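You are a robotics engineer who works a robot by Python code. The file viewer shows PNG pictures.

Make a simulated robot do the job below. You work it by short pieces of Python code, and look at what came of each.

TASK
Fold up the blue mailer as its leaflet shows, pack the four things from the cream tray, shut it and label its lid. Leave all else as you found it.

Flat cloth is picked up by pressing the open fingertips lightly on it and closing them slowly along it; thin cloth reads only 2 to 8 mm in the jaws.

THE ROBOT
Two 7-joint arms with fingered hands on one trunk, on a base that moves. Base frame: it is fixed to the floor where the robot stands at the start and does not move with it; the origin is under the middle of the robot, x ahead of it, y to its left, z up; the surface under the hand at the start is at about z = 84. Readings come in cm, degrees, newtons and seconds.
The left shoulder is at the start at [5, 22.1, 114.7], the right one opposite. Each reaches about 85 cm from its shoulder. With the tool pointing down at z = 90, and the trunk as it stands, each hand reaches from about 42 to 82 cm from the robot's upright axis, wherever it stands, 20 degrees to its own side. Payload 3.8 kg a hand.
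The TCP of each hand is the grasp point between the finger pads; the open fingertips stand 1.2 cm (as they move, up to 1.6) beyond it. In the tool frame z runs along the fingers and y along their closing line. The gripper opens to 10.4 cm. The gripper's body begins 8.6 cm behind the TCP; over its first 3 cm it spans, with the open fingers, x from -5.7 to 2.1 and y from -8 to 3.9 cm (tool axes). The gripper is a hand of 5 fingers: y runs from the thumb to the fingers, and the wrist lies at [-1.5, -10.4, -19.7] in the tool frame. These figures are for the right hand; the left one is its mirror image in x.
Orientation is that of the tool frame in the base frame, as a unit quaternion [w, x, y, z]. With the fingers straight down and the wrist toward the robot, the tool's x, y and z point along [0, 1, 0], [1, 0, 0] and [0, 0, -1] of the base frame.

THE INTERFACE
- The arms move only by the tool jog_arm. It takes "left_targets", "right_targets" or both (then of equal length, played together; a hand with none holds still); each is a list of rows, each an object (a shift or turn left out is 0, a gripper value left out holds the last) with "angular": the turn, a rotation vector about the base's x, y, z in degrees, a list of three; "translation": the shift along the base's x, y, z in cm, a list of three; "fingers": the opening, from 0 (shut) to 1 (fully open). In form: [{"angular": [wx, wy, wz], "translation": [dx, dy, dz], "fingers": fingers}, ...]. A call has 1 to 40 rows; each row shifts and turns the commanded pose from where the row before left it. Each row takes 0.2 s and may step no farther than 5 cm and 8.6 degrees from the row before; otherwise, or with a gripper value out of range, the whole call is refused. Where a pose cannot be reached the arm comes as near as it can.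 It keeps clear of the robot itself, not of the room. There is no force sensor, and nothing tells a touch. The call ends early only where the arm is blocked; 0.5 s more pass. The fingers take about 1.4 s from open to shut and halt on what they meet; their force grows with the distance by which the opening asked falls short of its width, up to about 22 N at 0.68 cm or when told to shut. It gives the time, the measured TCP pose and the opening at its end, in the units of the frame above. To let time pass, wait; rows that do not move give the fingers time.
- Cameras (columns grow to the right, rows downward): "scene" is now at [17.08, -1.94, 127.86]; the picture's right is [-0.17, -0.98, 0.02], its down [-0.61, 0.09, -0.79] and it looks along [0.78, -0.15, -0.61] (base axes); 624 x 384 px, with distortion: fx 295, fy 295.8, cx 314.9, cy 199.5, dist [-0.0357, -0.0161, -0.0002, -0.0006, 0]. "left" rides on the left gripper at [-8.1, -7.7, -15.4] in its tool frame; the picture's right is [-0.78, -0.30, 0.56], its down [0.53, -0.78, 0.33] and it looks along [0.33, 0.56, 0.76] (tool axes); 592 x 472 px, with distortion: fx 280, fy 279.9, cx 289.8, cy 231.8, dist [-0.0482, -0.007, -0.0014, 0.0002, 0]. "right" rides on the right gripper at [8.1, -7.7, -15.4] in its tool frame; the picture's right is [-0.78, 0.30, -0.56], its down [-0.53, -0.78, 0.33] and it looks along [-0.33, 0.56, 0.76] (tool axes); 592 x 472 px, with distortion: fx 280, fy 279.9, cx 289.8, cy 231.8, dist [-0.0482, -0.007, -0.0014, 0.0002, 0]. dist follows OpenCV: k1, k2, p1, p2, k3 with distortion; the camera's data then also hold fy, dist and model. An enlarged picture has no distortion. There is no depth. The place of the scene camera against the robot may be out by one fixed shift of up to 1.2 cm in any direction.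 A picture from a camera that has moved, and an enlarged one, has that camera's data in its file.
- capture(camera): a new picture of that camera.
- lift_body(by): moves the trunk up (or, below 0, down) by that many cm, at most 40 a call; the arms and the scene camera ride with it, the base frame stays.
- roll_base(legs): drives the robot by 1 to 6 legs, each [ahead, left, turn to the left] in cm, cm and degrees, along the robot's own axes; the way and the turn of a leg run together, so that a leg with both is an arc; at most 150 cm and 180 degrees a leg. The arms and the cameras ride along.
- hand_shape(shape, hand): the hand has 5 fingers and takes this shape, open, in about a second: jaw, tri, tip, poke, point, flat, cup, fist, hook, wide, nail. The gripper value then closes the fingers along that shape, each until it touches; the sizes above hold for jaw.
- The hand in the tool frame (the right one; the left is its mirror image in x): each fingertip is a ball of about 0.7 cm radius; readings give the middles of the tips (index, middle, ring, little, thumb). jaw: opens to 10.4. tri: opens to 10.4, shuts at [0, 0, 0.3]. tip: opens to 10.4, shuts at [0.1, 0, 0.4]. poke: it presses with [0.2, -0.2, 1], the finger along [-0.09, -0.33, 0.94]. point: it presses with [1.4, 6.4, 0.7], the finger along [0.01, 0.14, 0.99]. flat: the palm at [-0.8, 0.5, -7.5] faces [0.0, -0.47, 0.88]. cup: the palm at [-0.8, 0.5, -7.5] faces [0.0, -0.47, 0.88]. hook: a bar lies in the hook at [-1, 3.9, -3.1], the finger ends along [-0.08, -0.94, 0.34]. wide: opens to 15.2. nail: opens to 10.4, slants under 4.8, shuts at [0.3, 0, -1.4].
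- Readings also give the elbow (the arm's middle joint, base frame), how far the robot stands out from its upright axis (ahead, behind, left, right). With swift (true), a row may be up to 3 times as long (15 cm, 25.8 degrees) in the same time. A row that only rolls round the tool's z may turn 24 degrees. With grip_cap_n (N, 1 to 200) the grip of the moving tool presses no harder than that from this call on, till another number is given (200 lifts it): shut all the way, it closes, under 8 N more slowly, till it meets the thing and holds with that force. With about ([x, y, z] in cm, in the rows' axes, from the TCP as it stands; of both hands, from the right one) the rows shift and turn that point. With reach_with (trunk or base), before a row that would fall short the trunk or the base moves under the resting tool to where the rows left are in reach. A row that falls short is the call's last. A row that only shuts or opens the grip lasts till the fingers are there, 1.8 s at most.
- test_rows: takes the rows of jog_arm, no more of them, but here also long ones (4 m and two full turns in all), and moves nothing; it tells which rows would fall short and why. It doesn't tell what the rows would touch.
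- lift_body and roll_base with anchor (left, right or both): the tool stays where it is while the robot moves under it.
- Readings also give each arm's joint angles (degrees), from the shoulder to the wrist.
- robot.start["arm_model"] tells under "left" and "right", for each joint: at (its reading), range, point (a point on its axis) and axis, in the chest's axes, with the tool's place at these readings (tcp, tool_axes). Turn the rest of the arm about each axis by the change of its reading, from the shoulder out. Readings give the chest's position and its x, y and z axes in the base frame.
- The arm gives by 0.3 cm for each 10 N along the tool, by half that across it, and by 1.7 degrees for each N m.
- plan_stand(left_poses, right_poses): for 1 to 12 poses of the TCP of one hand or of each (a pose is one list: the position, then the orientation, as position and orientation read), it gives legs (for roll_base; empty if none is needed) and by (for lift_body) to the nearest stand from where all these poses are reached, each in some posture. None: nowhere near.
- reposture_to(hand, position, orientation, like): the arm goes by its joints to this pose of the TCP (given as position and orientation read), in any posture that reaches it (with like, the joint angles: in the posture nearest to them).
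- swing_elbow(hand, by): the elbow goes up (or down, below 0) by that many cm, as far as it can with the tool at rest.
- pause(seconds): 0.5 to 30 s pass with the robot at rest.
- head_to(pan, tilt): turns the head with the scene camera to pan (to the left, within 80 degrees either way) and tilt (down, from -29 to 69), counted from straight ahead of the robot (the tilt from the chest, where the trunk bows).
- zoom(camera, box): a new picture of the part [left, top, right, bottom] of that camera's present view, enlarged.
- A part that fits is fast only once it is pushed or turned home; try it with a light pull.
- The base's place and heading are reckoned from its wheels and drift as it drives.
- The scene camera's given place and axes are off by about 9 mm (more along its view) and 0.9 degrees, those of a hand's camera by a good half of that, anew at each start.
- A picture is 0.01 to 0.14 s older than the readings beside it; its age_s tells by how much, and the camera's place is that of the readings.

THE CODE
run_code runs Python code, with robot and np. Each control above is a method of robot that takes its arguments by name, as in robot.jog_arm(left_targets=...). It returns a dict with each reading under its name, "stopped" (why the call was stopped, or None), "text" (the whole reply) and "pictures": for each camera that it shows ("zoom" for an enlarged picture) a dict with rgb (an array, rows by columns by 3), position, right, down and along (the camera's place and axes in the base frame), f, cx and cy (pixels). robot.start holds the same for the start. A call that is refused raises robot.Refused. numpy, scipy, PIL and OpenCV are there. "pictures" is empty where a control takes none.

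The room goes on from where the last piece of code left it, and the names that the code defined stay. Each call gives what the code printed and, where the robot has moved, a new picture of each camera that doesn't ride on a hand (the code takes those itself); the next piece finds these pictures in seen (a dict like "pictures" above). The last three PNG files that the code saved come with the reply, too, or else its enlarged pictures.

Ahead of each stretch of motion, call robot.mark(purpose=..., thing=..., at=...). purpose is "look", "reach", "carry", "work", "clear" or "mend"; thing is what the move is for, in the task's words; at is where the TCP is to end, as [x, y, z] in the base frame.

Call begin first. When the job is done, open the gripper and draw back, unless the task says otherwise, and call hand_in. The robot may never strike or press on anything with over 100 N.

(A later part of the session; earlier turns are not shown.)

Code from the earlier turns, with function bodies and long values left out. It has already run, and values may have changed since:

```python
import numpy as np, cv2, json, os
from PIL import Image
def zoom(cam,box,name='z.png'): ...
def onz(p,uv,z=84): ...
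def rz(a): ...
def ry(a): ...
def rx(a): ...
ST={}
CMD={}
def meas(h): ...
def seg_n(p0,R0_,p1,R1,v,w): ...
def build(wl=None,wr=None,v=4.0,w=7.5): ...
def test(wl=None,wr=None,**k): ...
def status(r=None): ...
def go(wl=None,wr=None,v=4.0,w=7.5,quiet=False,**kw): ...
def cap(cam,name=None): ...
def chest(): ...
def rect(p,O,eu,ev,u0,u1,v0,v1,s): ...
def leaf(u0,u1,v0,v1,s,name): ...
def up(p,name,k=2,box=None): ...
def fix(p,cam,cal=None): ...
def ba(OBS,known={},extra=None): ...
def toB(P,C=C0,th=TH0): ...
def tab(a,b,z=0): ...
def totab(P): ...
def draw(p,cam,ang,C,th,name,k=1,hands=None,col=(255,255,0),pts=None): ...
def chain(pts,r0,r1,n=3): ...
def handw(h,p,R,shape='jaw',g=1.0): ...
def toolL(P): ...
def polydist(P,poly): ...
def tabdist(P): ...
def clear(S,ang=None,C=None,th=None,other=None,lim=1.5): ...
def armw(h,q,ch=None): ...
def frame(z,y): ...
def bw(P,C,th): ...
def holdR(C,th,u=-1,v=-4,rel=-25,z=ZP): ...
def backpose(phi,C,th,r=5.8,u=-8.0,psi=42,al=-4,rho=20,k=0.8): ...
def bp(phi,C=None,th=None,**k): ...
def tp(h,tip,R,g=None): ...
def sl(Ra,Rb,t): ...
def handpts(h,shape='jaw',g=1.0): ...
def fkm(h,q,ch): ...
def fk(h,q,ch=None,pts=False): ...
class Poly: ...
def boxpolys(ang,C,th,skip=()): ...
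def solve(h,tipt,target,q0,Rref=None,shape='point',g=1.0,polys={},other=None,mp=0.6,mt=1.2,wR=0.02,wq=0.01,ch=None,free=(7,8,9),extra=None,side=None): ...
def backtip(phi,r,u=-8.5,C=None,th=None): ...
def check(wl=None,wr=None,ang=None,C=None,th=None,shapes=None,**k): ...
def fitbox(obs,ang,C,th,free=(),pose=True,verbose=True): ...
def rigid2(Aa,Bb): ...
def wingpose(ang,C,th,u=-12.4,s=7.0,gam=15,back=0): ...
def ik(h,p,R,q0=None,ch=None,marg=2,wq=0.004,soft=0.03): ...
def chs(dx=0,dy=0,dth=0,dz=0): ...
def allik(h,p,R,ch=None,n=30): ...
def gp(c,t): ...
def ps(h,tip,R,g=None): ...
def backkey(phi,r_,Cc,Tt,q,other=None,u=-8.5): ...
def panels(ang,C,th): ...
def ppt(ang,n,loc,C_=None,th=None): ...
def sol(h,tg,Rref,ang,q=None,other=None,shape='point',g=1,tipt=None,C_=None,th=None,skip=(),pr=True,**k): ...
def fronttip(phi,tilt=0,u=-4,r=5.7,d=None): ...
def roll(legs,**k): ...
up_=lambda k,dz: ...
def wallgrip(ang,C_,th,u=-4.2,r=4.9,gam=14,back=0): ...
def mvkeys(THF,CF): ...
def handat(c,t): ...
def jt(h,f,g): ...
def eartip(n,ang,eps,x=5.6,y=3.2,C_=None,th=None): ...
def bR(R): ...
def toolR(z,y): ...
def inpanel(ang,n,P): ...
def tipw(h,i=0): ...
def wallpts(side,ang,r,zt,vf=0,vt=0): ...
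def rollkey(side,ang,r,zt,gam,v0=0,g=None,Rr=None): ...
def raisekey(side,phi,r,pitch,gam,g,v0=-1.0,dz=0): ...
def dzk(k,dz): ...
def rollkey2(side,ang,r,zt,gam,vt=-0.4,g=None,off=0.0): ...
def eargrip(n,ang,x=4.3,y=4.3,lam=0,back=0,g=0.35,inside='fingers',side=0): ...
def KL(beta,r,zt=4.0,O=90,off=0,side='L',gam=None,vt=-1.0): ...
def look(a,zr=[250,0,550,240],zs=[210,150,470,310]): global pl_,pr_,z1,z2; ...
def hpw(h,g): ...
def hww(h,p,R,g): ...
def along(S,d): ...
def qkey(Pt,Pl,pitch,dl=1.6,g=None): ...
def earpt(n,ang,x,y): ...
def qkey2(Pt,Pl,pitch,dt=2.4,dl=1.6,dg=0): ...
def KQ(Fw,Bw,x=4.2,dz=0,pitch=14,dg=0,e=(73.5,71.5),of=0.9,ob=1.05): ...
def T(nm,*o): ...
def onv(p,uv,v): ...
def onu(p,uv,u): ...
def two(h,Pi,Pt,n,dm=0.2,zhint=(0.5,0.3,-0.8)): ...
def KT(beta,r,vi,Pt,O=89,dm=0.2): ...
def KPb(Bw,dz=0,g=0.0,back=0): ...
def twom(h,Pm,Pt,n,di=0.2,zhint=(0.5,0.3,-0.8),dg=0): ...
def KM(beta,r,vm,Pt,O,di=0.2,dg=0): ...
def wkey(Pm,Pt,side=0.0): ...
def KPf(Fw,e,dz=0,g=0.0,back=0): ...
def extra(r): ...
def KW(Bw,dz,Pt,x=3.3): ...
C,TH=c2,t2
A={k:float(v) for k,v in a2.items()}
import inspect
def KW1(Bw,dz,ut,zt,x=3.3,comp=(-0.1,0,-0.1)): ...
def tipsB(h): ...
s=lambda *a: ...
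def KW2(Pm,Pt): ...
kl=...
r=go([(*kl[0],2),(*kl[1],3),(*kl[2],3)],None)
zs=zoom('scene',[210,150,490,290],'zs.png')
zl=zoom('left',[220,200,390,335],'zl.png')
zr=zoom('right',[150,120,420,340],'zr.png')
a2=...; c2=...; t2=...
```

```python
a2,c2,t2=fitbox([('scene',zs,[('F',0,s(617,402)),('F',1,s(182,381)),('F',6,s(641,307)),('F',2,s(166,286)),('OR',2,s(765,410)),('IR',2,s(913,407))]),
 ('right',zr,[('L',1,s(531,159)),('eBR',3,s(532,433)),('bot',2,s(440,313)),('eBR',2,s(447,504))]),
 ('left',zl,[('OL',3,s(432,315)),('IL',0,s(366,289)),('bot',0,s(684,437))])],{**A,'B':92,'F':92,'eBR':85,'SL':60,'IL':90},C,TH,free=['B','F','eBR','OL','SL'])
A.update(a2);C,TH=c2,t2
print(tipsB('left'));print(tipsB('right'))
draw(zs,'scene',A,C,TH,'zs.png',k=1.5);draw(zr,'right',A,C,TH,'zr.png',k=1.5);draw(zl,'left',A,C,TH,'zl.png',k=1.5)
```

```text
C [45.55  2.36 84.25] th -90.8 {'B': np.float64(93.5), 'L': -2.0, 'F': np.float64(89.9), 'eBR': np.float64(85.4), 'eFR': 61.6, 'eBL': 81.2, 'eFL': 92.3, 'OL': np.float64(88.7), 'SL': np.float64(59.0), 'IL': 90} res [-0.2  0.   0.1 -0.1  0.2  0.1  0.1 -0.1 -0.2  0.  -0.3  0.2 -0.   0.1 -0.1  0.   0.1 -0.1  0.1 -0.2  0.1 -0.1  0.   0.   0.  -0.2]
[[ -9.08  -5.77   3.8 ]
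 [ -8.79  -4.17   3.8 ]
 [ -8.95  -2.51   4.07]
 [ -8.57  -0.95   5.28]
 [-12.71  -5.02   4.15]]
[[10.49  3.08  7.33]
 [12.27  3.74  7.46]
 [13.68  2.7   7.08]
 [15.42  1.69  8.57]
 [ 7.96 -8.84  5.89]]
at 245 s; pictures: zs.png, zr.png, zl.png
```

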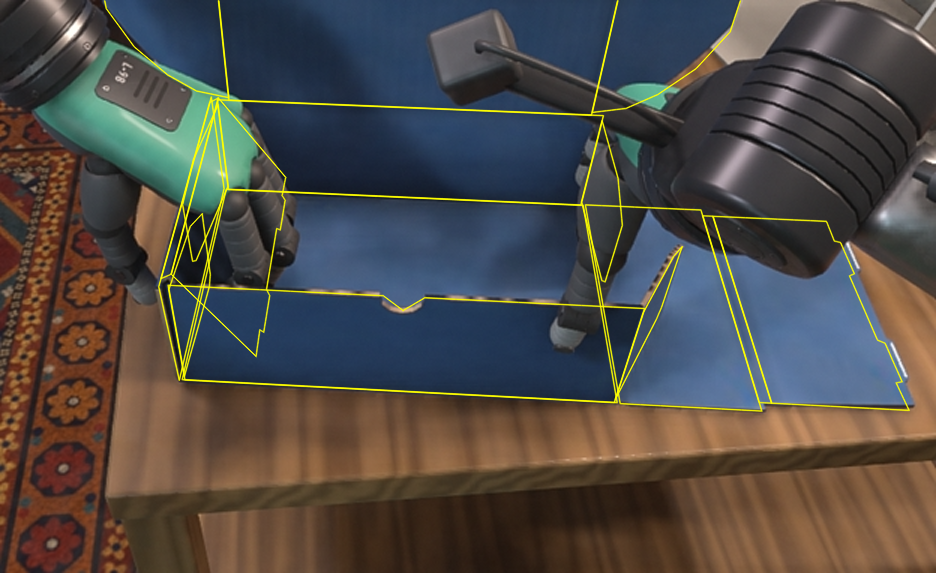

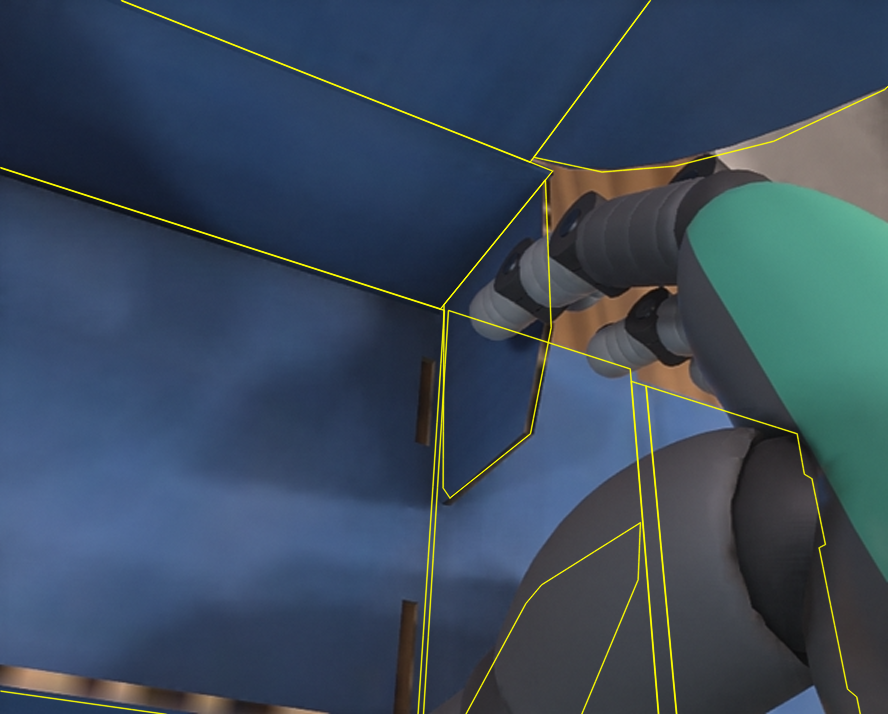

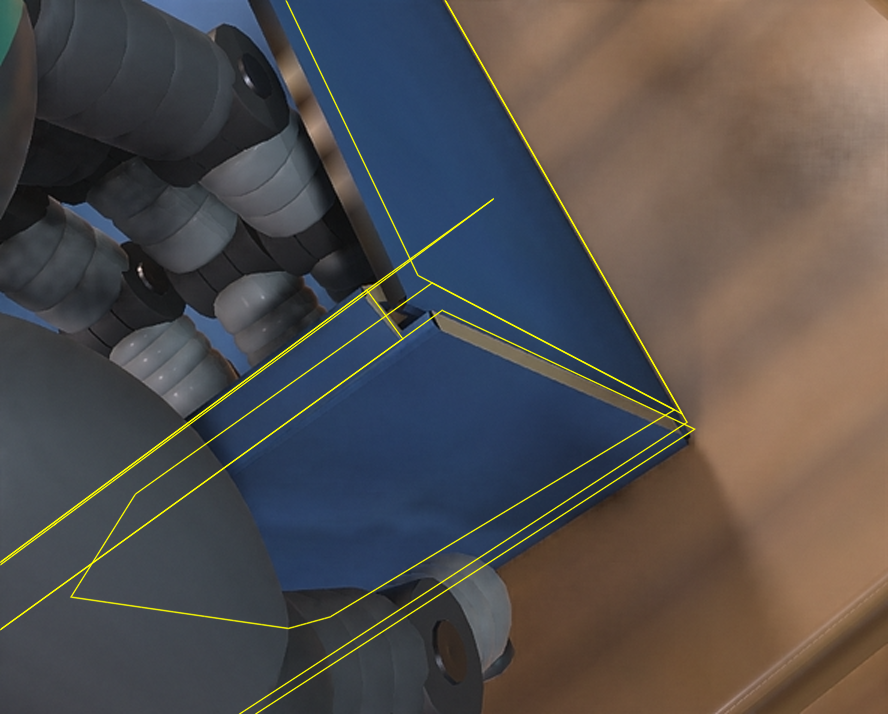

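```python
p,R,g=CMD['left']
r=go([(p+rz(TH).apply([-0.15,0,0]),R,0.12,4),(p+rz(TH).apply([-0.2,0,0]),R,0.0,2)],None)
print(extra(r));print(ST['left_fingertips']);print(tipsB('left'));print(tipsB('right'))
def look2(a,bs=[210,150,490,290],bl=[220,200,390,335],br=[150,120,420,340],ov=True):
    global zs,zl,zr
    zs=zoom('scene',bs,'zs.png');zl=zoom('left',bl,'zl.png');zr=zoom('right',br,'zr.png')
    for z_,c_,n in((zs,'scene','zs.png'),(zl,'left','zl.png'),(zr,'right','zr.png')): draw(z_,c_,a if ov else None,C,TH,n,k=1.5)
look2({**A,'SL':88,'IL':88},ov=False)
```

```text
left [40.58 13.89 88.16] err [-0.1  -0.1  -0.08] rot err [-0.  -0.2 -0.3] w 1.25 J [97.6, 45.2, -99.8, 88.8, 121.6, -60.4, -63.0] elb [17.59, 43.8, 113.72]
right [42.45 -6.88 91.06] err [ 0.15 -0.04  0.89] rot err [-0.3 -2.  -0.2] w 12.16 J [50.4, 37.8, -49.4, 120.3, 21.0, -90.3, 73.5] elb [13.22, -35.1, 98.07]
t 246.8 chest [-8.93, 3.1, 115.12] base [-10.07, 3.19, 0.2] stopped None
[]
[[-0.75, 1.15, 0.35], [1.14, 1.08, 0.33], [2.81, 0.9, 0.08], [4.35, 0.94, -1.21], [-0.06, -0.85, -0.02]]
[[-10.38  -5.98   3.53]
 [-10.29  -4.09   3.55]
 [-10.33  -2.41   3.8 ]
 [-10.13  -0.88   5.09]
 [-12.31  -5.13   3.95]]
[[10.38  3.63  7.76]
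 [12.14  3.53  7.39]
 [13.66  2.9   7.42]
 [15.32  1.74  8.9 ]
 [ 7.72 -9.58  6.36]]
at 247 s; pictures: scene, zs.png, zl.png, zr.png
```

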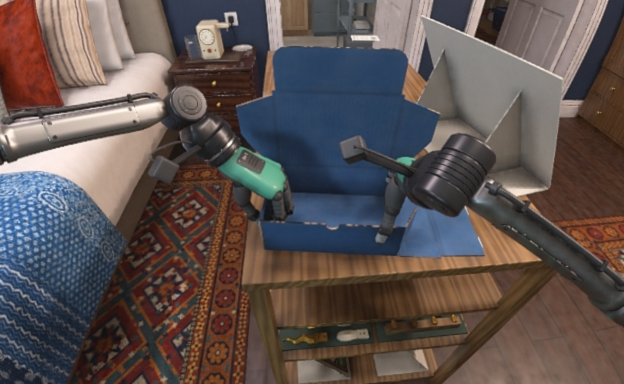

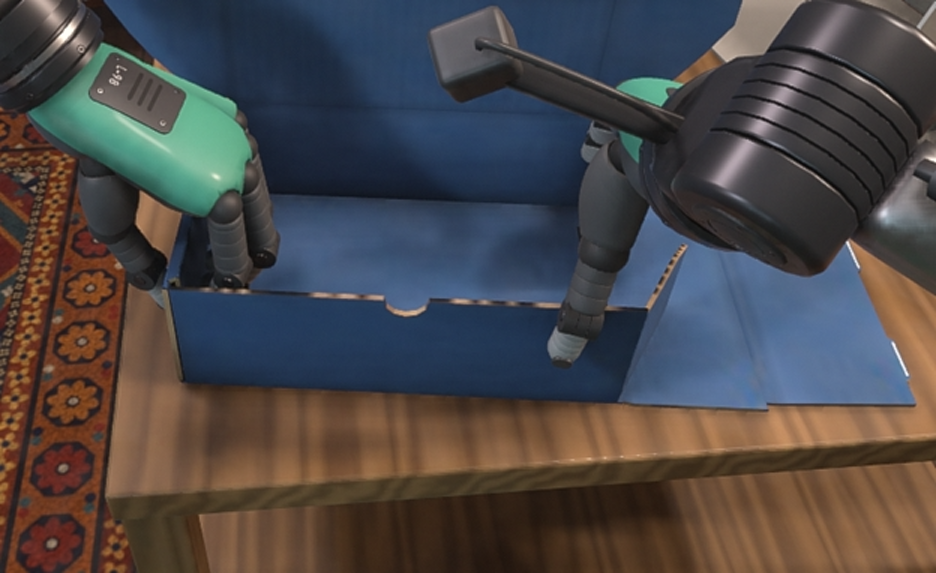

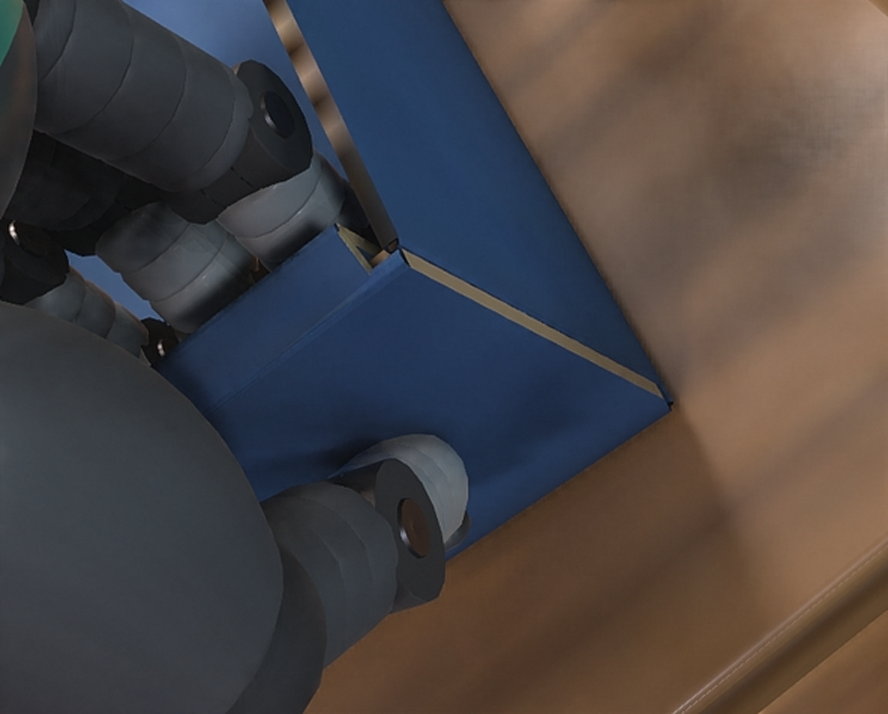

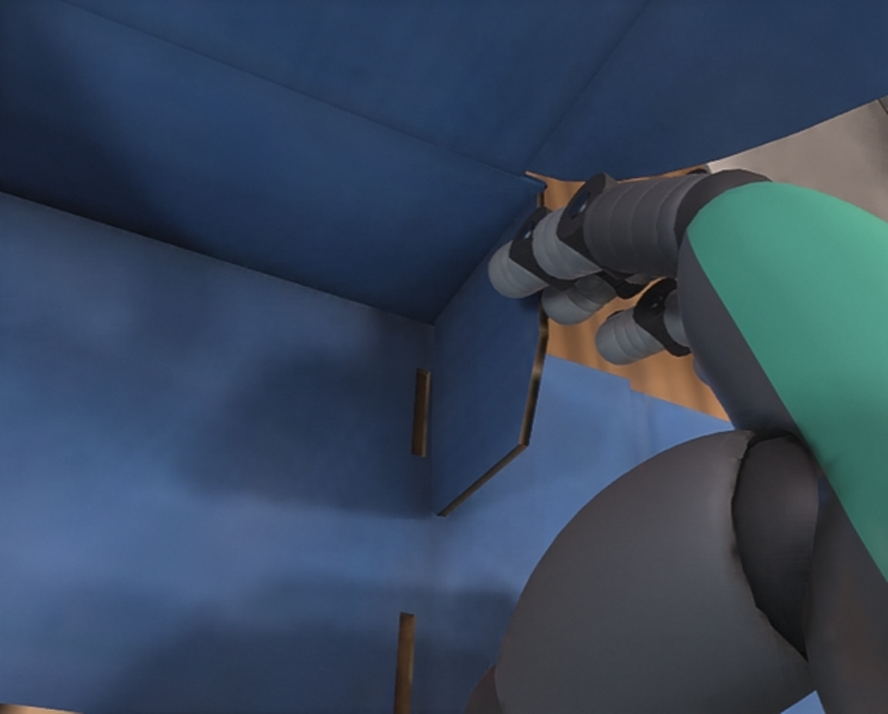

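```python
print(r['text'])
zl2=zoom('left',[270,225,330,275],'zl2.png');zs2=zoom('scene',[245,205,295,245],'zs2.png');zr2=cap('right')
Image.fromarray(cv2.resize(np.ascontiguousarray(zr2['rgb']),None,fx=1.5,fy=1.5,interpolation=cv2.INTER_CUBIC)).save('r.png')
```

```text
time: 246.8
left_position: [40.58, 13.89, 88.16]
left_orientation: [-0.013, 0.999, -0.048, 0.0]
left_width: 1.25
left_shape: jaw
left_fingertips: [[-0.75, 1.15, 0.35], [1.14, 1.08, 0.33], [2.81, 0.9, 0.08], [4.35, 0.94, -1.21], [-0.06, -0.85, -0.02]]
left_joint angles: [97.6, 45.2, -99.8, 88.8, 121.6, -60.4, -63.0]
left_elbow: [17.59, 43.8, 113.72]
right_position: [42.45, -6.88, 91.06]
right_orientation: [-0.016, 0.787, 0.608, 0.107]
right_width: 12.16
right_shape: wide
right_fingertips: [[0.62, 6.73, -0.13], [-1.16, 7.03, -0.06], [-2.75, 6.8, -0.42], [-4.32, 6.24, -2.3], [-0.07, -6.8, -0.28]]
right_joint angles: [50.4, 37.8, -49.4, 120.3, 21.0, -90.3, 73.5]
right_elbow: [13.22, -35.1, 98.07]
left joints allow a turn about the tool's z of: [120.0, -210.0]
trunk travel left (down, up): [-22.5, 23.1]
robot x, y, heading: [-10.07, 3.19, 0.2]
stands out: [60.3, 36.9, 48.0, 45.5]
chest position: [-8.93, 3.1, 115.12]
chest axes: [[0.9902, -0.0005, -0.1395], [0.0004, 1.0, -0.0005], [0.1395, 0.0004, 0.9902]]
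head pan, tilt: [3.0, 36.1]
at 247 s; pictures: zl2.png, zs2.png, r.png
```

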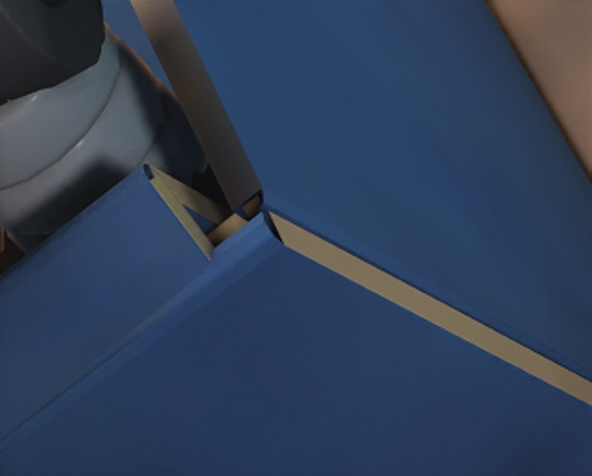

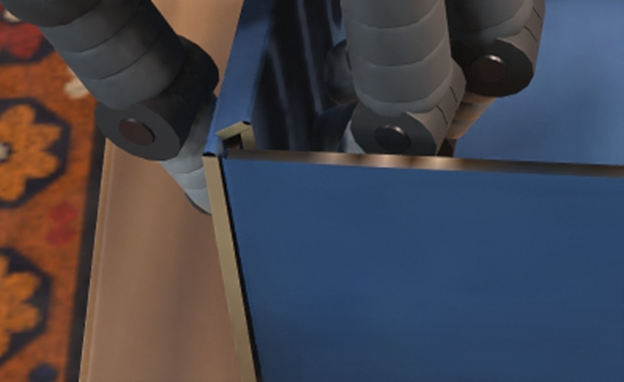

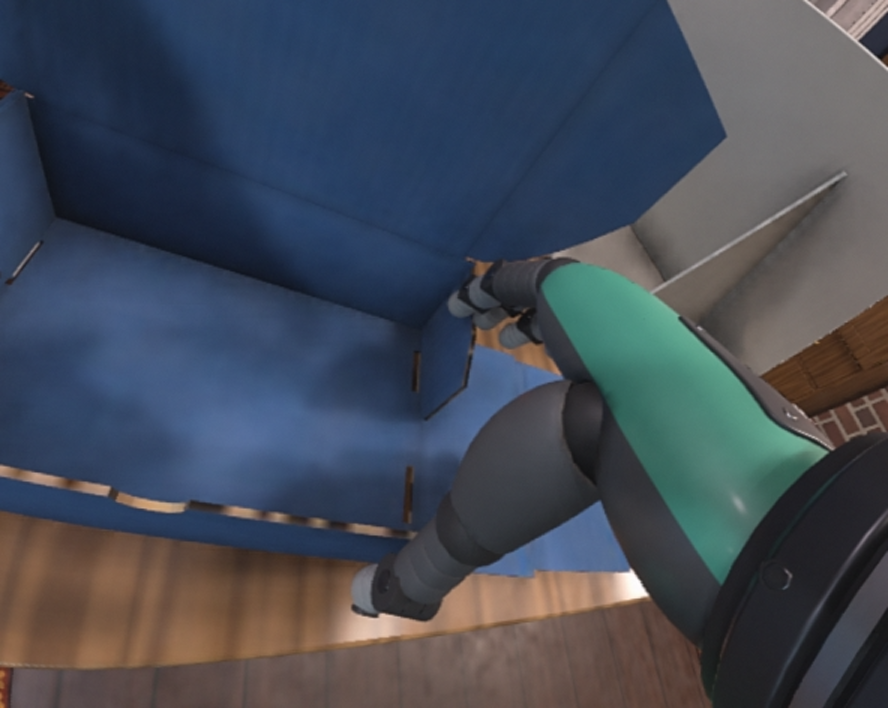

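```python
zr2=zoom('right',[0,130,80,200],'zr2.png');Image.fromarray(cv2.resize(np.ascontiguousarray(zr2['rgb']),None,fx=1.5,fy=1.5,interpolation=cv2.INTER_CUBIC)).save('zr2.png')
zr3=zoom('right',[0,35,60,85],'zr3.png')
```

```text
at 247 s; pictures: zr2.png, zr3.png
```

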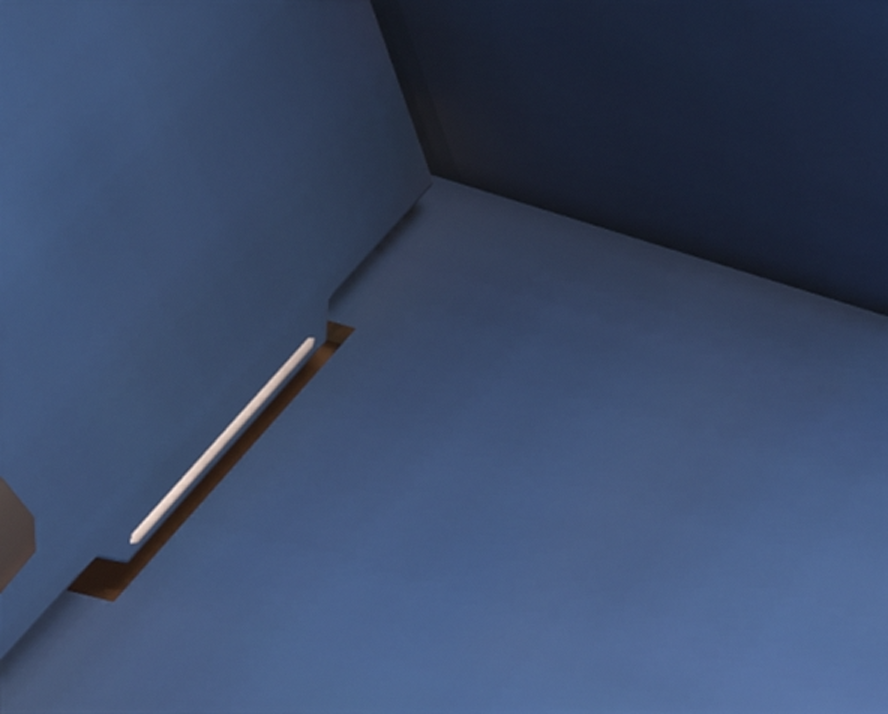

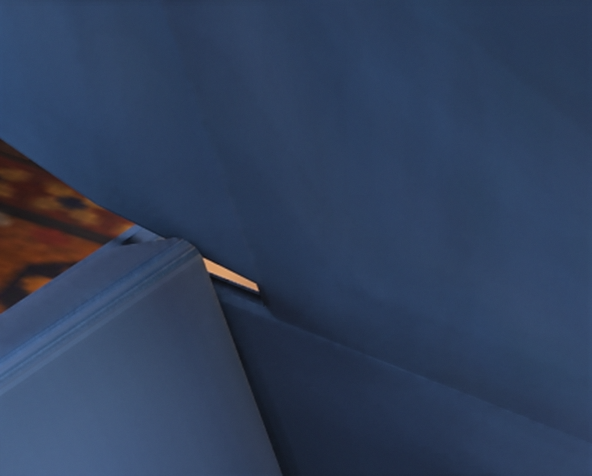

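```python
p,R,g=CMD['left']
robot.mark(purpose='work',thing='blue mailer: press left inner wall down into its slots',at=list(map(float,p+[0,0,-1.1])))
r=go([(p+[0,0,-1.1],R,0.0,4)],None)
print(extra(r));print(ST['left_fingertips']);print(tipsB('left'));print(tipsB('right'))
zr2=zoom('right',[0,130,80,200],'zr2.png');zs2=zoom('scene',[245,205,295,245],'zs2.png')
```

```text
left [40.63 13.85 87.92] err [-0.05 -0.14  0.78] rot err [-0.2 -0.5 -0.2] w 1.28 J [98.4, 44.9, -101.5, 88.5, 122.7, -59.3, -63.9] elb [18.13, 43.58, 114.18]
right [42.21 -6.85 90.5 ] err [-0.09 -0.01  0.33] rot err [ 0.1 -0.2 -0.3] w 11.3 J [50.3, 37.6, -49.2, 119.5, 22.6, -90.6, 73.1] elb [13.16, -35.07, 97.7]
t 248.2 chest [-9.06, 3.09, 115.34] base [-10.08, 3.2, 0.2] stopped None
[]
[[-0.66, 1.14, 0.33], [1.11, 1.02, 0.14], [2.67, 0.8, -0.06], [4.35, 0.94, -1.21], [-0.28, -0.78, 0.11]]
[[-10.34  -5.84   3.31]
 [-10.31  -4.06   3.51]
 [-10.4   -2.49   3.72]
 [-10.1   -0.83   4.87]
 [-12.22  -5.31   3.58]]
[[10.36  3.42  6.99]
 [11.81  2.04  6.27]
 [13.64  2.67  6.65]
 [15.41  1.82  8.35]
 [ 7.63 -9.78  6.02]]
at 248 s; pictures: scene, zr2.png, zs2.png
```

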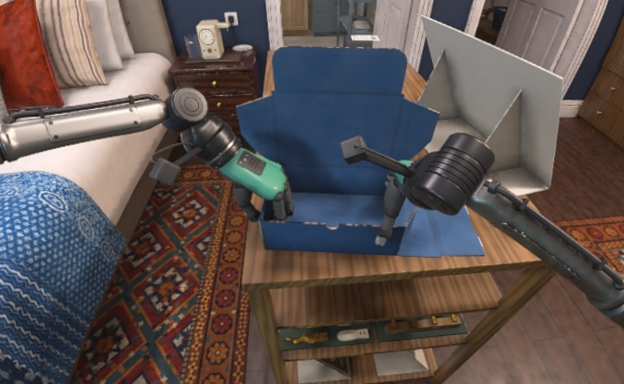

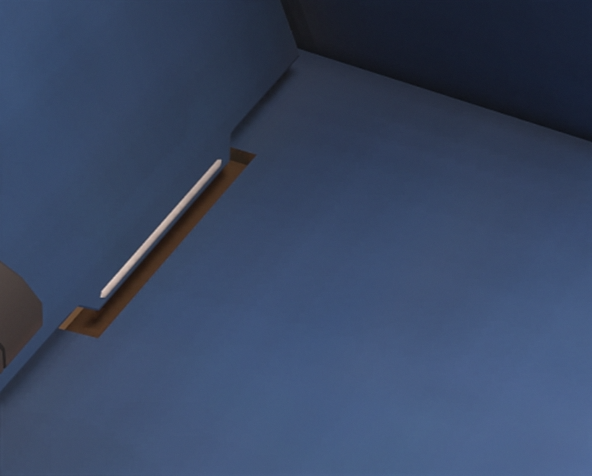

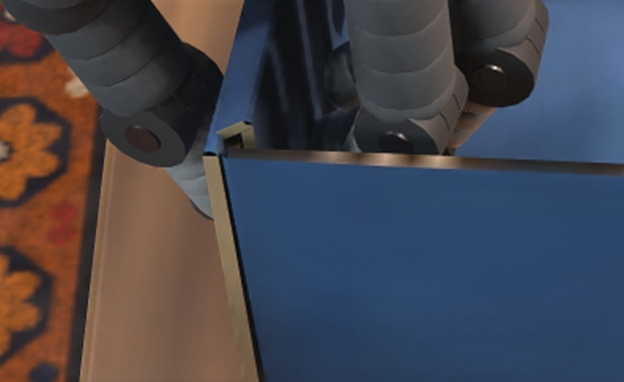

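```python
print(handpts('right','jaw',0).round(1).tolist())
```

```text
[[0.9, 2.5, -8.3, 1.2], [0.8, 2.6, -6.7, 1.1], [0.8, 2.7, -5.0, 1.1], [0.7, 2.8, -3.4, 1.0], [0.7, 2.4, -2.7, 1.0], [0.7, 2.1, -2.0, 0.9], [0.7, 1.8, -1.4, 0.9], [0.6, 1.4, -0.8, 0.8], [0.6, 1.1, -0.2, 0.8], [0.6, 0.7, 0.4, 0.7], [-1.1, 2.5, -8.3, 1.2], [-1.1, 2.6, -6.6, 1.1], [-1.1, 2.7, -5.0, 1.1], [-1.1, 2.8, -3.3, 1.0], [-1.1, 2.4, -2.7, 1.0], [-1.1, 2.1, -2.0, 0.9], [-1.1, 1.8, -1.3, 0.9], [-1.1, 1.4, -0.8, 0.8], [-1.1, 1.1, -0.2, 0.8], [-1.1, 0.7, 0.4, 0.7], [-2.9, 2.2, -8.6, 1.2], [-2.9, 2.4, -7.0, 1.1], [-2.9, 2.5, -5.3, 1.1], [-2.8, 2.7, -3.7, 1.0], [-2.8, 2.4, -3.0, 1.0], [-2.8, 2.1, -2.4, 0.9], [-2.8, 1.8, -1.7, 0.9], [-2.8, 1.5, -1.1, 0.8], [-2.8, 1.1, -0.6, 0.8], [-2.8, 0.8, 0.0, 0.7], [-4.6, 1.6, -9.2, 1.2], [-4.5, 1.9, -7.7, 1.1], [-4.5, 2.1, -6.2, 1.1], [-4.4, 2.4, -4.6, 1.0], [-4.4, 2.1, -4.0, 1.0], [-4.4, 1.8, -3.4, 0.9], [-4.4, 1.6, -2.8, 0.9], [-4.3, 1.3, -2.3, 0.8], [-4.3, 1.0, -1.7, 0.8], [-4.3, 0.7, -1.2, 0.7], [0.4, -2.6, -9.0, 1.7], [0.4, -2.8, -7.6, 1.6], [0.3, -3.1, -6.1, 1.5], [0.3, -3.3, -4.7, 1.4], [0.2, -3.0, -3.8, 1.3], [0.2, -2.6, -2.8, 1.1], [0.1, -2.3, -1.9, 1.0], [0.1, -1.8, -1.2, 0.9], [0.0, -1.3, -0.5, 0.8], [0.0, -0.8, 0.2, 0.7], [-0.5, -3.6, -12.3, 2.3], [-0.3, -2.0, -11.2, 2.1], [-0.0, -0.4, -10.1, 1.9], [0.2, 1.2, -9.0, 1.7], [-1.6, -3.6, -12.3, 2.3], [-1.6, -2.0, -11.2, 2.1], [-1.7, -0.4, -10.1, 1.9], [-1.7, 1.2, -9.0, 1.7], [-2.8, -3.6, -12.3, 2.3], [-3.1, -2.0, -11.2, 2.1], [-3.4, -0.4, -10.1, 1.9], [-3.7, 1.2, -9.0, 1.7], [-1.5, -6.6, -14.7, 3.8], [-1.5, -10.4, -19.7, 4.8], [8.4, -8.2, -16.3, 2.5], [4.5, -7.5, -15.8, 1.5]]
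at 248 s; pictures: none, as the robot has not moved
```

```python
look2(A)
```

```text
at 248 s; pictures: zs.png, zl.png, zr.png
```

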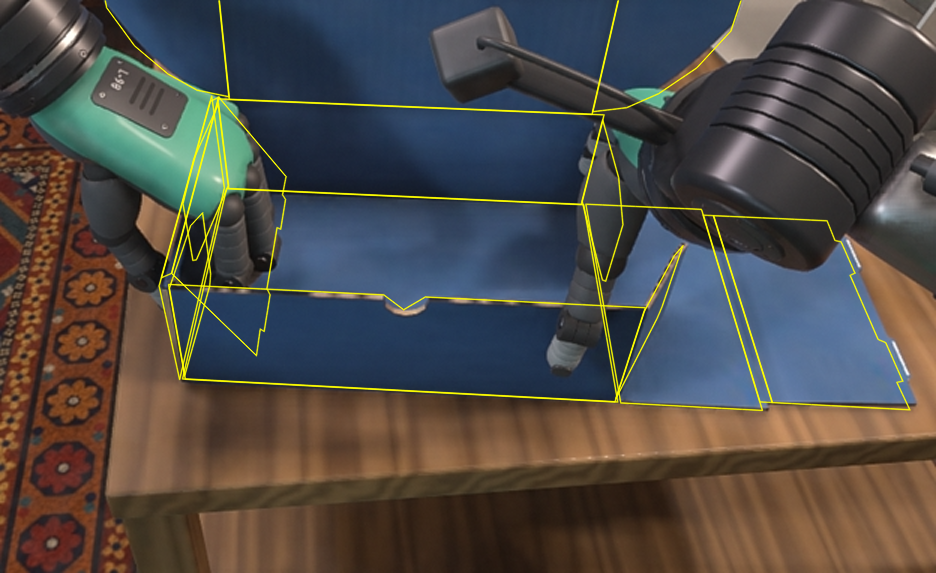

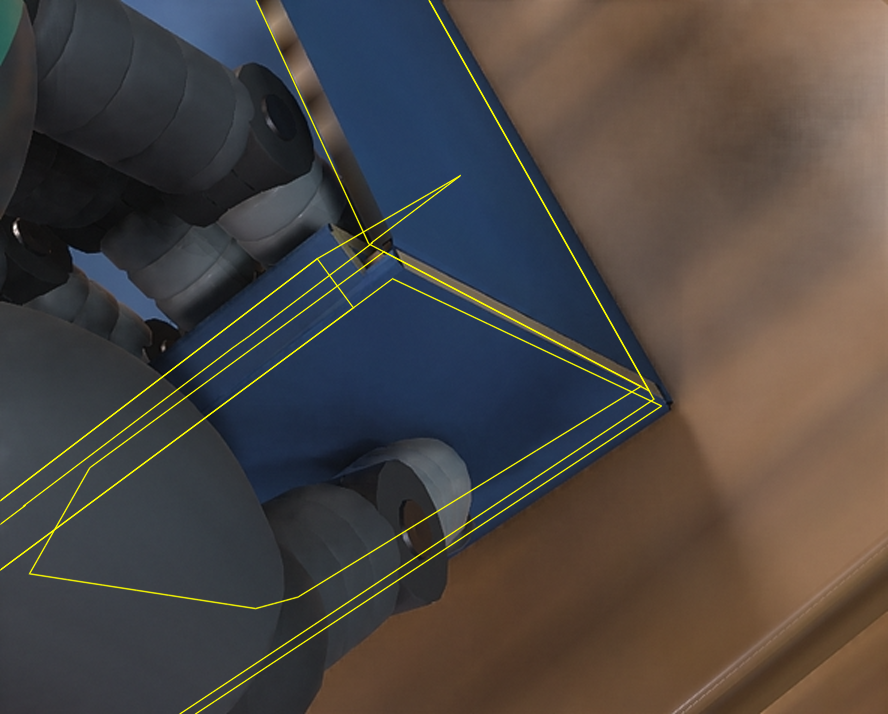

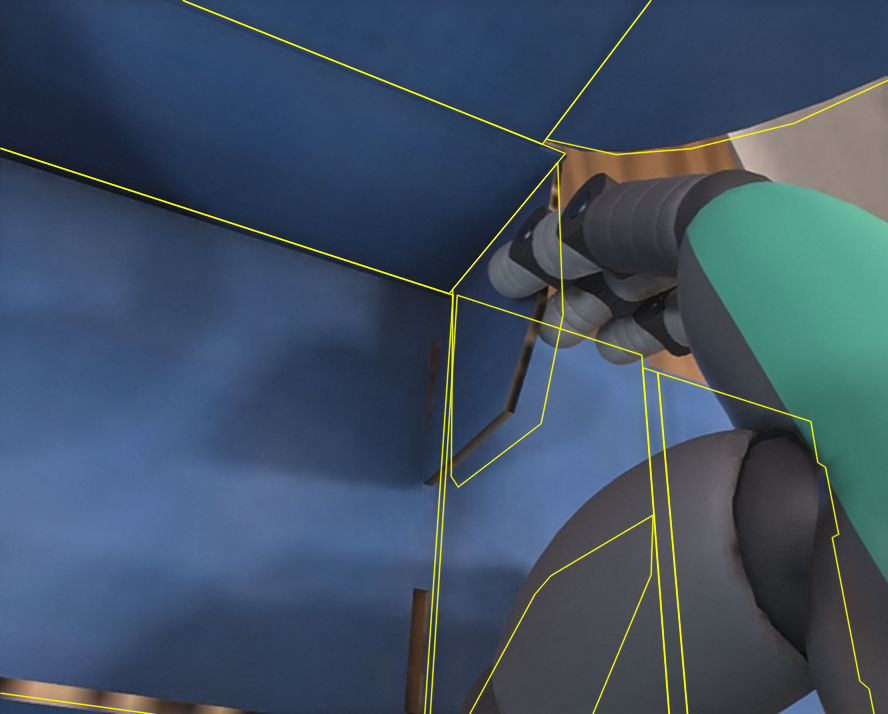

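```python
a2,c2,t2=fitbox([('scene',zs,[('F',0,s(621,402)),('F',1,s(185,381)),('F',6,s(646,309)),('F',2,s(171,289)),('OR',2,s(768,410)),('IR',2,s(915,405))]),
 ('right',zr,[('eBR',3,s(511,411)),('eBR',2,s(428,484))]),
 ('left',zl,[('OL',3,s(402,253)),('IL',0,s(334,229)),('bot',0,s(664,402))])],{**A},C,TH,free=['F','eBR','OL','SL'])
A.update(a2);A.update(F=90,IL=180+90-A['OL']-A['SL']+2);C,TH=c2,t2
p,R=meas('left');HL=np.vstack([handw('left',p,R,'jaw',0.05),armw('left',np.array(ST['left_joint angles']))])
print(toB(HL[:,:3],C,TH)[[30,33,36,39,58,61,62,63,64]].round(1))
pp,FRp=panels(A,C,TH)
def gaps(S,names):
    return {n:(polydist(S[:,:3],pp[n]-FRp[n][0].apply([0,0,0.13]))-S[:,3]-0.13) for n in names}
import itertools
def search(shape,g,itip,cpt,v0s):
    S0=handpts('right',shape,g);res=[]
    for tilt,az,roll_ in itertools.product([10,20,30,40,50,60],range(-60,61,10),range(-120,121,15)):
        # z: down, tilted toward direction az from -u (az>0: toward +v)
        d=np.array([-np.cos(np.radians(az)),np.sin(np.radians(az)),0]);z=d*np.sin(np.radians(tilt))+np.array([0,0,-np.cos(np.radians(tilt))])
        y0=d*np.cos(np.radians(tilt))+np.array([0,0,np.sin(np.radians(tilt))])
        Rb=frame(z,y0)*rz(roll_);Rw=rz(TH)*Rb;Sr=Rw.apply(S0[:,:3]-S0[itip,:3])
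        for v0 in v0s:
            S=np.c_[Sr+bw([cpt[0],v0,cpt[1]],C,TH),S0[:,3]]
            dh=(np.linalg.norm(S[:,None,:3]-HL[None,:,:3],axis=2)-S[:,None,3]-HL[None,:,3]).min()
            if dh<0.3: continue
            G=gaps(S,['L','WL','B','T','SL']);m=np.ones(len(S),bool);m[itip-1:itip+1]=False
            dl=min(G['L'].min(),G['WL'].min(),G['B'].min(),G['T'].min());ds=G['SL'][m].min()
            if dl>0.3 and ds>0.05: res.append((min(dh,dl),tilt,az,roll_,v0,round(dh,1),round(dl,1),round(ds,1)))
    return sorted(res,key=lambda x:(x[1],-x[0]))
out={}
for nm,args in dict(idx=('jaw',0,9),thumb=('jaw',0,49),point=('point',1,9)).items():
    res=search(*args,(-11.1,8.6),[2,3,4,5,6]);out[nm]=res
    print(nm,len(res))
    for t_ in(10,20,30,40,50,60): print([ (round(x[0],1),)+x[1:] for x in res if x[1]==t_][:3])
```

```text
C [45.44  2.24 84.25] th -90.3 {'B': np.float64(93.5), 'L': -2.0, 'F': np.float64(89.3), 'eBR': np.float64(93.5), 'eFR': 61.6, 'eBL': 81.2, 'eFL': 92.3, 'OL': np.float64(88.8), 'SL': np.float64(78.5), 'IL': 90} res [-0.2 -0.   0.1  0.1  0.2 -0.  -0.  -0.  -0.2 -0.  -0.2  0.2 -0.1  0.1  0.  -0.1 -0.  -0.  -0.   0.  -0.1 -0.3]
[[ -9.4  -0.5  12.8]
 [ -8.6  -0.7   8.3]
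 [ -9.4  -0.7   6.5]
 [-10.2  -0.7   4.9]
 [-14.6  -1.8  16.1]
 [ -9.8  -1.3  12.6]
 [-17.7  -2.9  18.5]
 [-21.3  -2.6  23.6]
 [-20.1 -12.6  20.1]]
idx 0
[]
[]
[]
[]
[]
[]
thumb 1
[]
[]
[(np.float64(0.4), 30, 40, 120, 5, np.float64(0.5), np.float64(0.4), np.float64(0.7))]
[]
[]
[]
point 21
[]
[]
[]
[(np.float64(0.4), 40, 50, -15, 5, np.float64(0.5), np.float64(0.4), np.float64(1.0)), (np.float64(0.3), 40, 60, -15, 6, np.float64(0.3), np.float64(0.6), np.float64(1.0)), (np.float64(0.3), 40, 10, 45, 6, np.float64(0.3), np.float64(0.4), np.float64(1.1))]
[(np.float64(0.6), 50, 50, -15, 5, np.float64(0.6), np.float64(0.6), np.float64(0.9)), (np.float64(0.5), 50, 40, 0, 5, np.float64(0.5), np.float64(0.5), np.float64(0.9)), (np.float64(0.4), 50, 50, 0, 6, np.float64(0.4), np.float64(0.6), np.float64(0.9))]
[(np.float64(0.6), 60, 50, 0, 6, np.float64(0.7), np.float64(0.6), np.float64(0.7)), (np.float64(0.5), 60, 40, 0, 5, np.float64(0.8), np.float64(0.5), np.float64(0.8)), (np.float64(0.5), 60, 30, 15, 5, np.float64(0.5), np.float64(0.6), np.float64(0.9))]
at 248 s; pictures: none, as the robot has not moved
```

```python
def pokepts():
    S=handpts('right','jaw',0).copy();P=handpts('right','point',1)
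    S[10:50]=P[10:50]
    S[0:10]=chain([np.array([0.9,2.5,-8.3]),np.array([0.7,2.2,-3.5]),np.array([0.4,0.8,-1.5]),np.array([0.25,0.03,0.33])],1.2,0.7)
    return S
print(handpts('right','point',1)[:50:3].round(1).tolist())
_hp3=handpts
def handpts(h,shape='jaw',g=1.0):
    if shape!='poke': return _hp3(h,shape,g)
    S=PK.copy()
    if h=='left': S[:,0]*=-1
    return S
PK=pokepts()
for Lang in(-2,-14):
  pp,FRp=panels({**A,'L':Lang},C,TH)
  for nm,args in dict(idx=('jaw',0,9),thumb=('jaw',0,49),poke=('poke',1,9)).items():
    res=search(*args,(-11.1,8.6),[3,4,5,6]);out[nm,Lang]=res
    print(Lang,nm,len(res))
    for t_ in(10,20,30,40,50): 
        l=[tuple(float(round(y,1)) for y in x) for x in res if x[1]==t_][:3]
        if l: print(l)
```

```text
[[0.9, 2.5, -8.3, 1.2], [1.2, 5.2, -3.8, 1.0], [1.2, 5.8, -1.7, 0.9], [1.3, 6.2, 0.1, 0.7], [-1.1, 2.4, -4.7, 1.1], [-1.1, 0.9, -3.2, 1.0], [-1.1, -0.5, -4.8, 0.8], [-2.7, 2.5, -6.9, 1.2], [-2.7, 1.7, -3.4, 1.0], [-2.7, -0.1, -4.3, 0.9], [-4.3, 2.5, -9.3, 1.2], [-4.3, 2.4, -3.9, 1.1], [-4.3, 0.2, -4.3, 0.9], [-4.3, -0.8, -5.6, 0.8], [0.9, -1.9, -6.1, 1.5], [1.6, 0.1, -3.5, 1.1], [1.9, 2.5, -2.9, 0.8]]
-2 idx 0
-2 thumb 1
[(0.4, 30.0, 40.0, 120.0, 5.0, 0.5, 0.4, 0.7)]
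-2 poke 0
-14 idx 2
[(0.5, 30.0, 30.0, 120.0, 6.0, 0.5, 0.7, 0.1), (0.3, 30.0, 40.0, -15.0, 3.0, 0.4, 0.3, 0.7)]
-14 thumb 2
[(0.5, 30.0, 40.0, 120.0, 5.0, 0.5, 0.6, 0.7), (0.3, 30.0, 30.0, 120.0, 5.0, 0.9, 0.3, 0.6)]
-14 poke 7
[(0.5, 20.0, -30.0, 120.0, 3.0, 0.6, 0.5, 1.1), (0.5, 20.0, -20.0, 120.0, 3.0, 0.5, 0.5, 1.2), (0.4, 20.0, -10.0, 120.0, 3.0, 0.4, 0.5, 1.2)]
[(0.3, 30.0, -10.0, 120.0, 3.0, 0.3, 0.4, 1.2)]
[(0.4, 50.0, -10.0, 105.0, 3.0, 0.4, 0.4, 1.1)]
at 248 s; pictures: none, as the robot has not moved
```

```python
p,R,g=CMD['left']
r=go([(p+[0,0,-0.9],R,0.0,4)],None)
print(extra(r));print(ST['left_fingertips']);print(tipsB('left'))
zr2=zoom('right',[0,130,80,200],'zr2.png');zs2=zoom('scene',[245,205,295,245],'zs2.png')
```

```text
left [40.73 13.94 87.49] err [ 0.05 -0.05  1.25] rot err [-0.3 -0.7 -0.4] w 1.19 J [97.7, 44.8, -101.2, 88.1, 122.5, -59.0, -64.5] elb [18.02, 43.57, 113.9]
right [42.16 -6.87 90.55] err [-0.14 -0.03  0.38] rot err [ 0.1 -0.2 -0.3] w 12.03 J [50.3, 37.5, -49.2, 119.4, 22.6, -90.6, 73.1] elb [13.16, -35.07, 97.7]
t 249.6 chest [-9.12, 2.97, 115.14] base [-10.08, 3.19, 0.2] stopped None
[]
[[-0.53, 0.89, 0.33], [1.11, 1.02, 0.14], [2.64, 0.8, -0.04], [4.35, 0.94, -1.21], [-0.28, -0.78, 0.11]]
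[[-10.84  -5.38   2.89]
 [-10.56  -3.76   3.08]
 [-10.63  -2.22   3.28]
 [-10.31  -0.54   4.46]
 [-12.48  -4.98   3.15]]
at 250 s; pictures: scene, zr2.png, zs2.png
```

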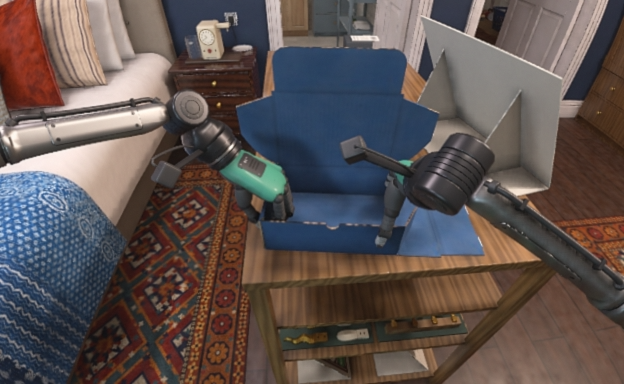

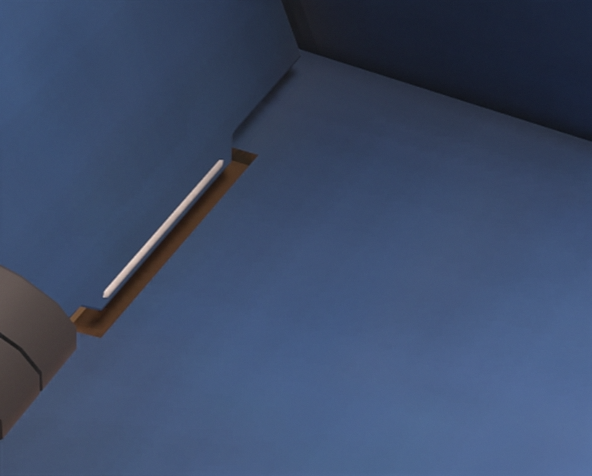

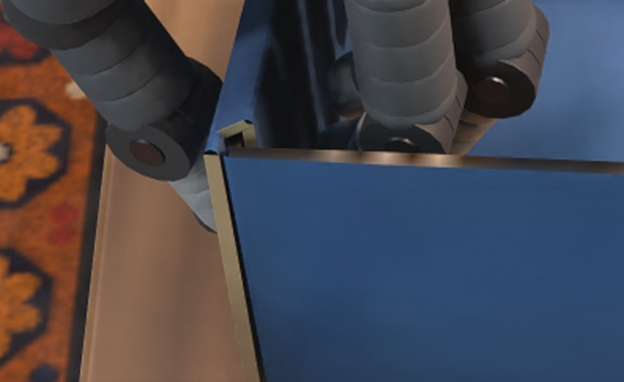

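```python
zr2=zoom('right',[15,135,55,167],'zr2.png');zr3=zoom('right',[0,155,36,185],'zr3.png')
q=fix(zoom('right',[0,130,80,200],'zr4.png'),'right')
print(toB(q['position'],C,TH))
for nm,uv in dict(slot_near_back=(257,155),slot_far_back=(232,149),slot_near_front=(101,337),tab_back=(231,162),tab_front=(101,310),tabroot_back=(233,135),tabroot_front=(80,306),corner=(299,57)).items():
    print(nm,toB(onz(q,[uv],84.25),C,TH),toB(onz(q,[uv],84.55),C,TH))
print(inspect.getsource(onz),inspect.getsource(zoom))
```

```text
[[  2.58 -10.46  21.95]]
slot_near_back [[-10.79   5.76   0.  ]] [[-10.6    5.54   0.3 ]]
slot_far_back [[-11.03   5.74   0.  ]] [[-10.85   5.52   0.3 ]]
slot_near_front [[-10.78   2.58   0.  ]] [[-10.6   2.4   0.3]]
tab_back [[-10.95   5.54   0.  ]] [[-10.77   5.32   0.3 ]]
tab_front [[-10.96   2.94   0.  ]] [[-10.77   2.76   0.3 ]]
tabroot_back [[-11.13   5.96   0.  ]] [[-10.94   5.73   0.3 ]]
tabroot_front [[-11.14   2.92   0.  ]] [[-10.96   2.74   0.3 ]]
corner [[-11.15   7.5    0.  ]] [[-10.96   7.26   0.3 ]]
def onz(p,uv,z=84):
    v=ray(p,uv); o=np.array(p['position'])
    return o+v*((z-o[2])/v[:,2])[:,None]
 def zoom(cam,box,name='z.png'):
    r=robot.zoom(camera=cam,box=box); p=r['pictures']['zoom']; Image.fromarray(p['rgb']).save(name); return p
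at 250 s; pictures: zr2.png, zr3.png, zr4.png
```

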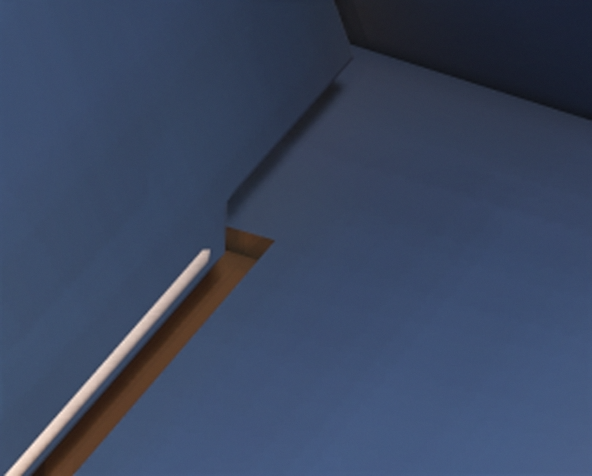

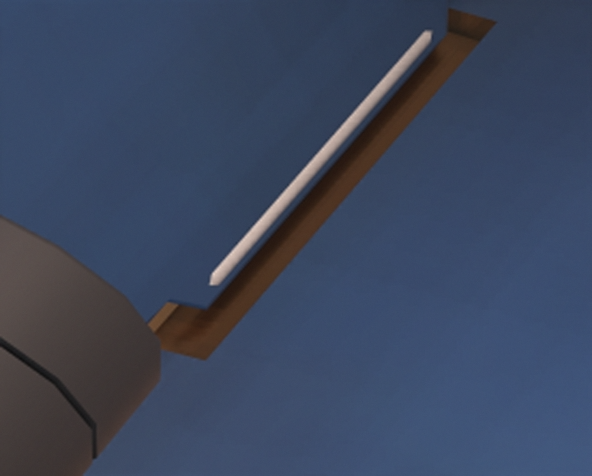

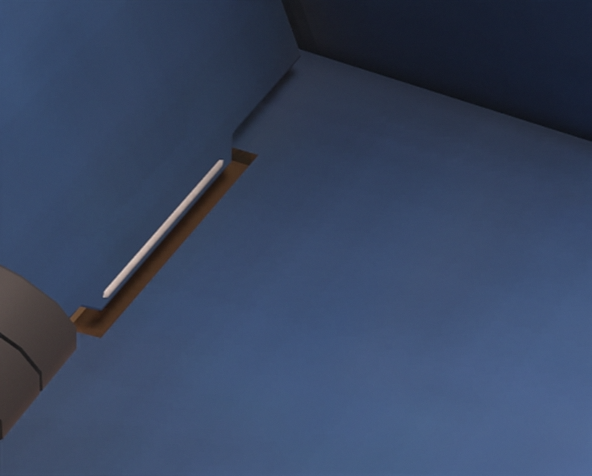

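```python
A.update(SL=62,IL=119,OL=89)
pp,FRp=panels(A,C,TH)
p,R=meas('left');q0=np.array(ST['left_joint angles'])
def leanL(lean,tilt,dz,dv=0):
    Rn=rz(TH)*rx(-lean)*ry(-tilt)*rz(-TH)*R
    return (p+rz(TH).apply([0,dv,dz]),Rn,0.0)
for lean,tilt,dz in[(0,0,-1.7),(10,0,-1.5),(15,0,-1.3),(20,0,-1.1),(25,0,-1.0),(15,8,-1.3),(20,8,-1.1)]:
    k=leanL(lean,tilt,dz);S=handw('left',k[0],k[1],'jaw',0.03);B_=toB(S[:,:3],C,TH)
    G=gaps(S,['SL','WL','L','B','F'])
    q_,e1,e2=ik('left',k[0],k[1],q0)
    print(lean,tilt,'tips z',B_[[9,19,29,39,49],2].round(1),{n:(round(v.min(),1),int(v.argmin())) for n,v in G.items()},q_.round(0),round(e1,2))
```

```text
0 0 tips z [1.2 1.1 1.5 2.8 1.3] {'SL': (np.float64(1.0), 42), 'WL': (np.float64(5.8), 63), 'L': (np.float64(6.5), 30), 'B': (np.float64(6.8), 32), 'F': (np.float64(0.8), 1)} [  96.   44. -102.   87.  122.  -58.  -66.] 0.0
10 0 tips z [1.5 1.2 1.3 2.2 1.5] {'SL': (np.float64(0.8), 61), 'WL': (np.float64(2.7), 63), 'L': (np.float64(5.0), 30), 'B': (np.float64(5.5), 30), 'F': (np.float64(1.6), 6)} [  94.   39. -100.   76.  129.  -68.  -67.] 0.0
15 0 tips z [1.8 1.3 1.2 2.  1.7] {'SL': (np.float64(0.6), 61), 'WL': (np.float64(1.4), 63), 'L': (np.float64(4.3), 30), 'B': (np.float64(4.7), 30), 'F': (np.float64(1.6), 9)} [  94.   35. -100.   70.  132.  -73.  -67.] 0.0
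20 0 tips z [2.  1.4 1.2 1.9 1.9] {'SL': (np.float64(0.3), 61), 'WL': (np.float64(0.3), 63), 'L': (np.float64(3.5), 59), 'B': (np.float64(4.0), 30), 'F': (np.float64(1.6), 9)} [ 93.  32. -99.  63. 134. -79. -67.] 0.0
25 0 tips z [2.2 1.4 1.1 1.6 2. ] {'SL': (np.float64(0.0), 61), 'WL': (np.float64(-0.4), 63), 'L': (np.float64(2.8), 59), 'B': (np.float64(3.2), 30), 'F': (np.float64(1.6), 9)} [ 91.  28. -99.  56. 136. -85. -67.] 0.0
15 8 tips z [1.9 1.4 1.4 2.2 1.6] {'SL': (np.float64(0.0), 31), 'WL': (np.float64(3.1), 62), 'L': (np.float64(4.2), 30), 'B': (np.float64(4.7), 30), 'F': (np.float64(1.6), 9)} [ 90.  39. -97.  70. 136. -72. -71.] 0.0
20 8 tips z [2.1 1.5 1.4 2.  1.8] {'SL': (np.float64(-0.1), 31), 'WL': (np.float64(2.1), 62), 'L': (np.float64(3.5), 30), 'B': (np.float64(4.0), 30), 'F': (np.float64(1.6), 9)} [ 89.  35. -96.  64. 138. -77. -70.] 0.0
at 250 s; pictures: none, as the robot has not moved
```

```python
k=leanL(12,3,-1.3-1.25)
r=go([(*k,7)],None)
print(extra(r));print(ST['left_fingertips']);print(tipsB('left'))
zr2=zoom('right',[0,130,80,200],'zr2.png');zs2=zoom('scene',[245,205,295,245],'zs2.png');zl=zoom('left',[150,160,450,400],'zl.png')
```

```text
left [40.94 13.99 86.  ] err [0.21 0.05 1.06] rot err [-0.3 -0.7 -0.3] w 1.14 J [92.4, 38.6, -98.4, 74.0, 131.3, -69.0, -69.0] elb [19.59, 40.74, 111.74]
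right [42.2  -7.03 90.42] err [-0.1  -0.19  0.25] rot err [ 0.1 -0.2 -0.3] w 12.04 J [50.3, 37.5, -49.2, 119.5, 22.6, -90.6, 73.1] elb [13.16, -35.07, 97.7]
t 251.3 chest [-9.1, 3.0, 115.14] base [-10.08, 3.2, 0.2] stopped None
[]
[[-0.53, 0.89, 0.33], [1.07, 0.89, 0.19], [2.64, 0.8, -0.04], [4.35, 0.94, -1.21], [-0.33, -0.86, 0.16]]
[[-10.88  -5.22   1.57]
 [-10.73  -3.63   1.42]
 [-10.67  -2.05   1.35]
 [-10.41  -0.17   2.19]
 [-12.61  -4.84   1.61]]
at 251 s; pictures: scene, zr2.png, zs2.png, zl.png
```

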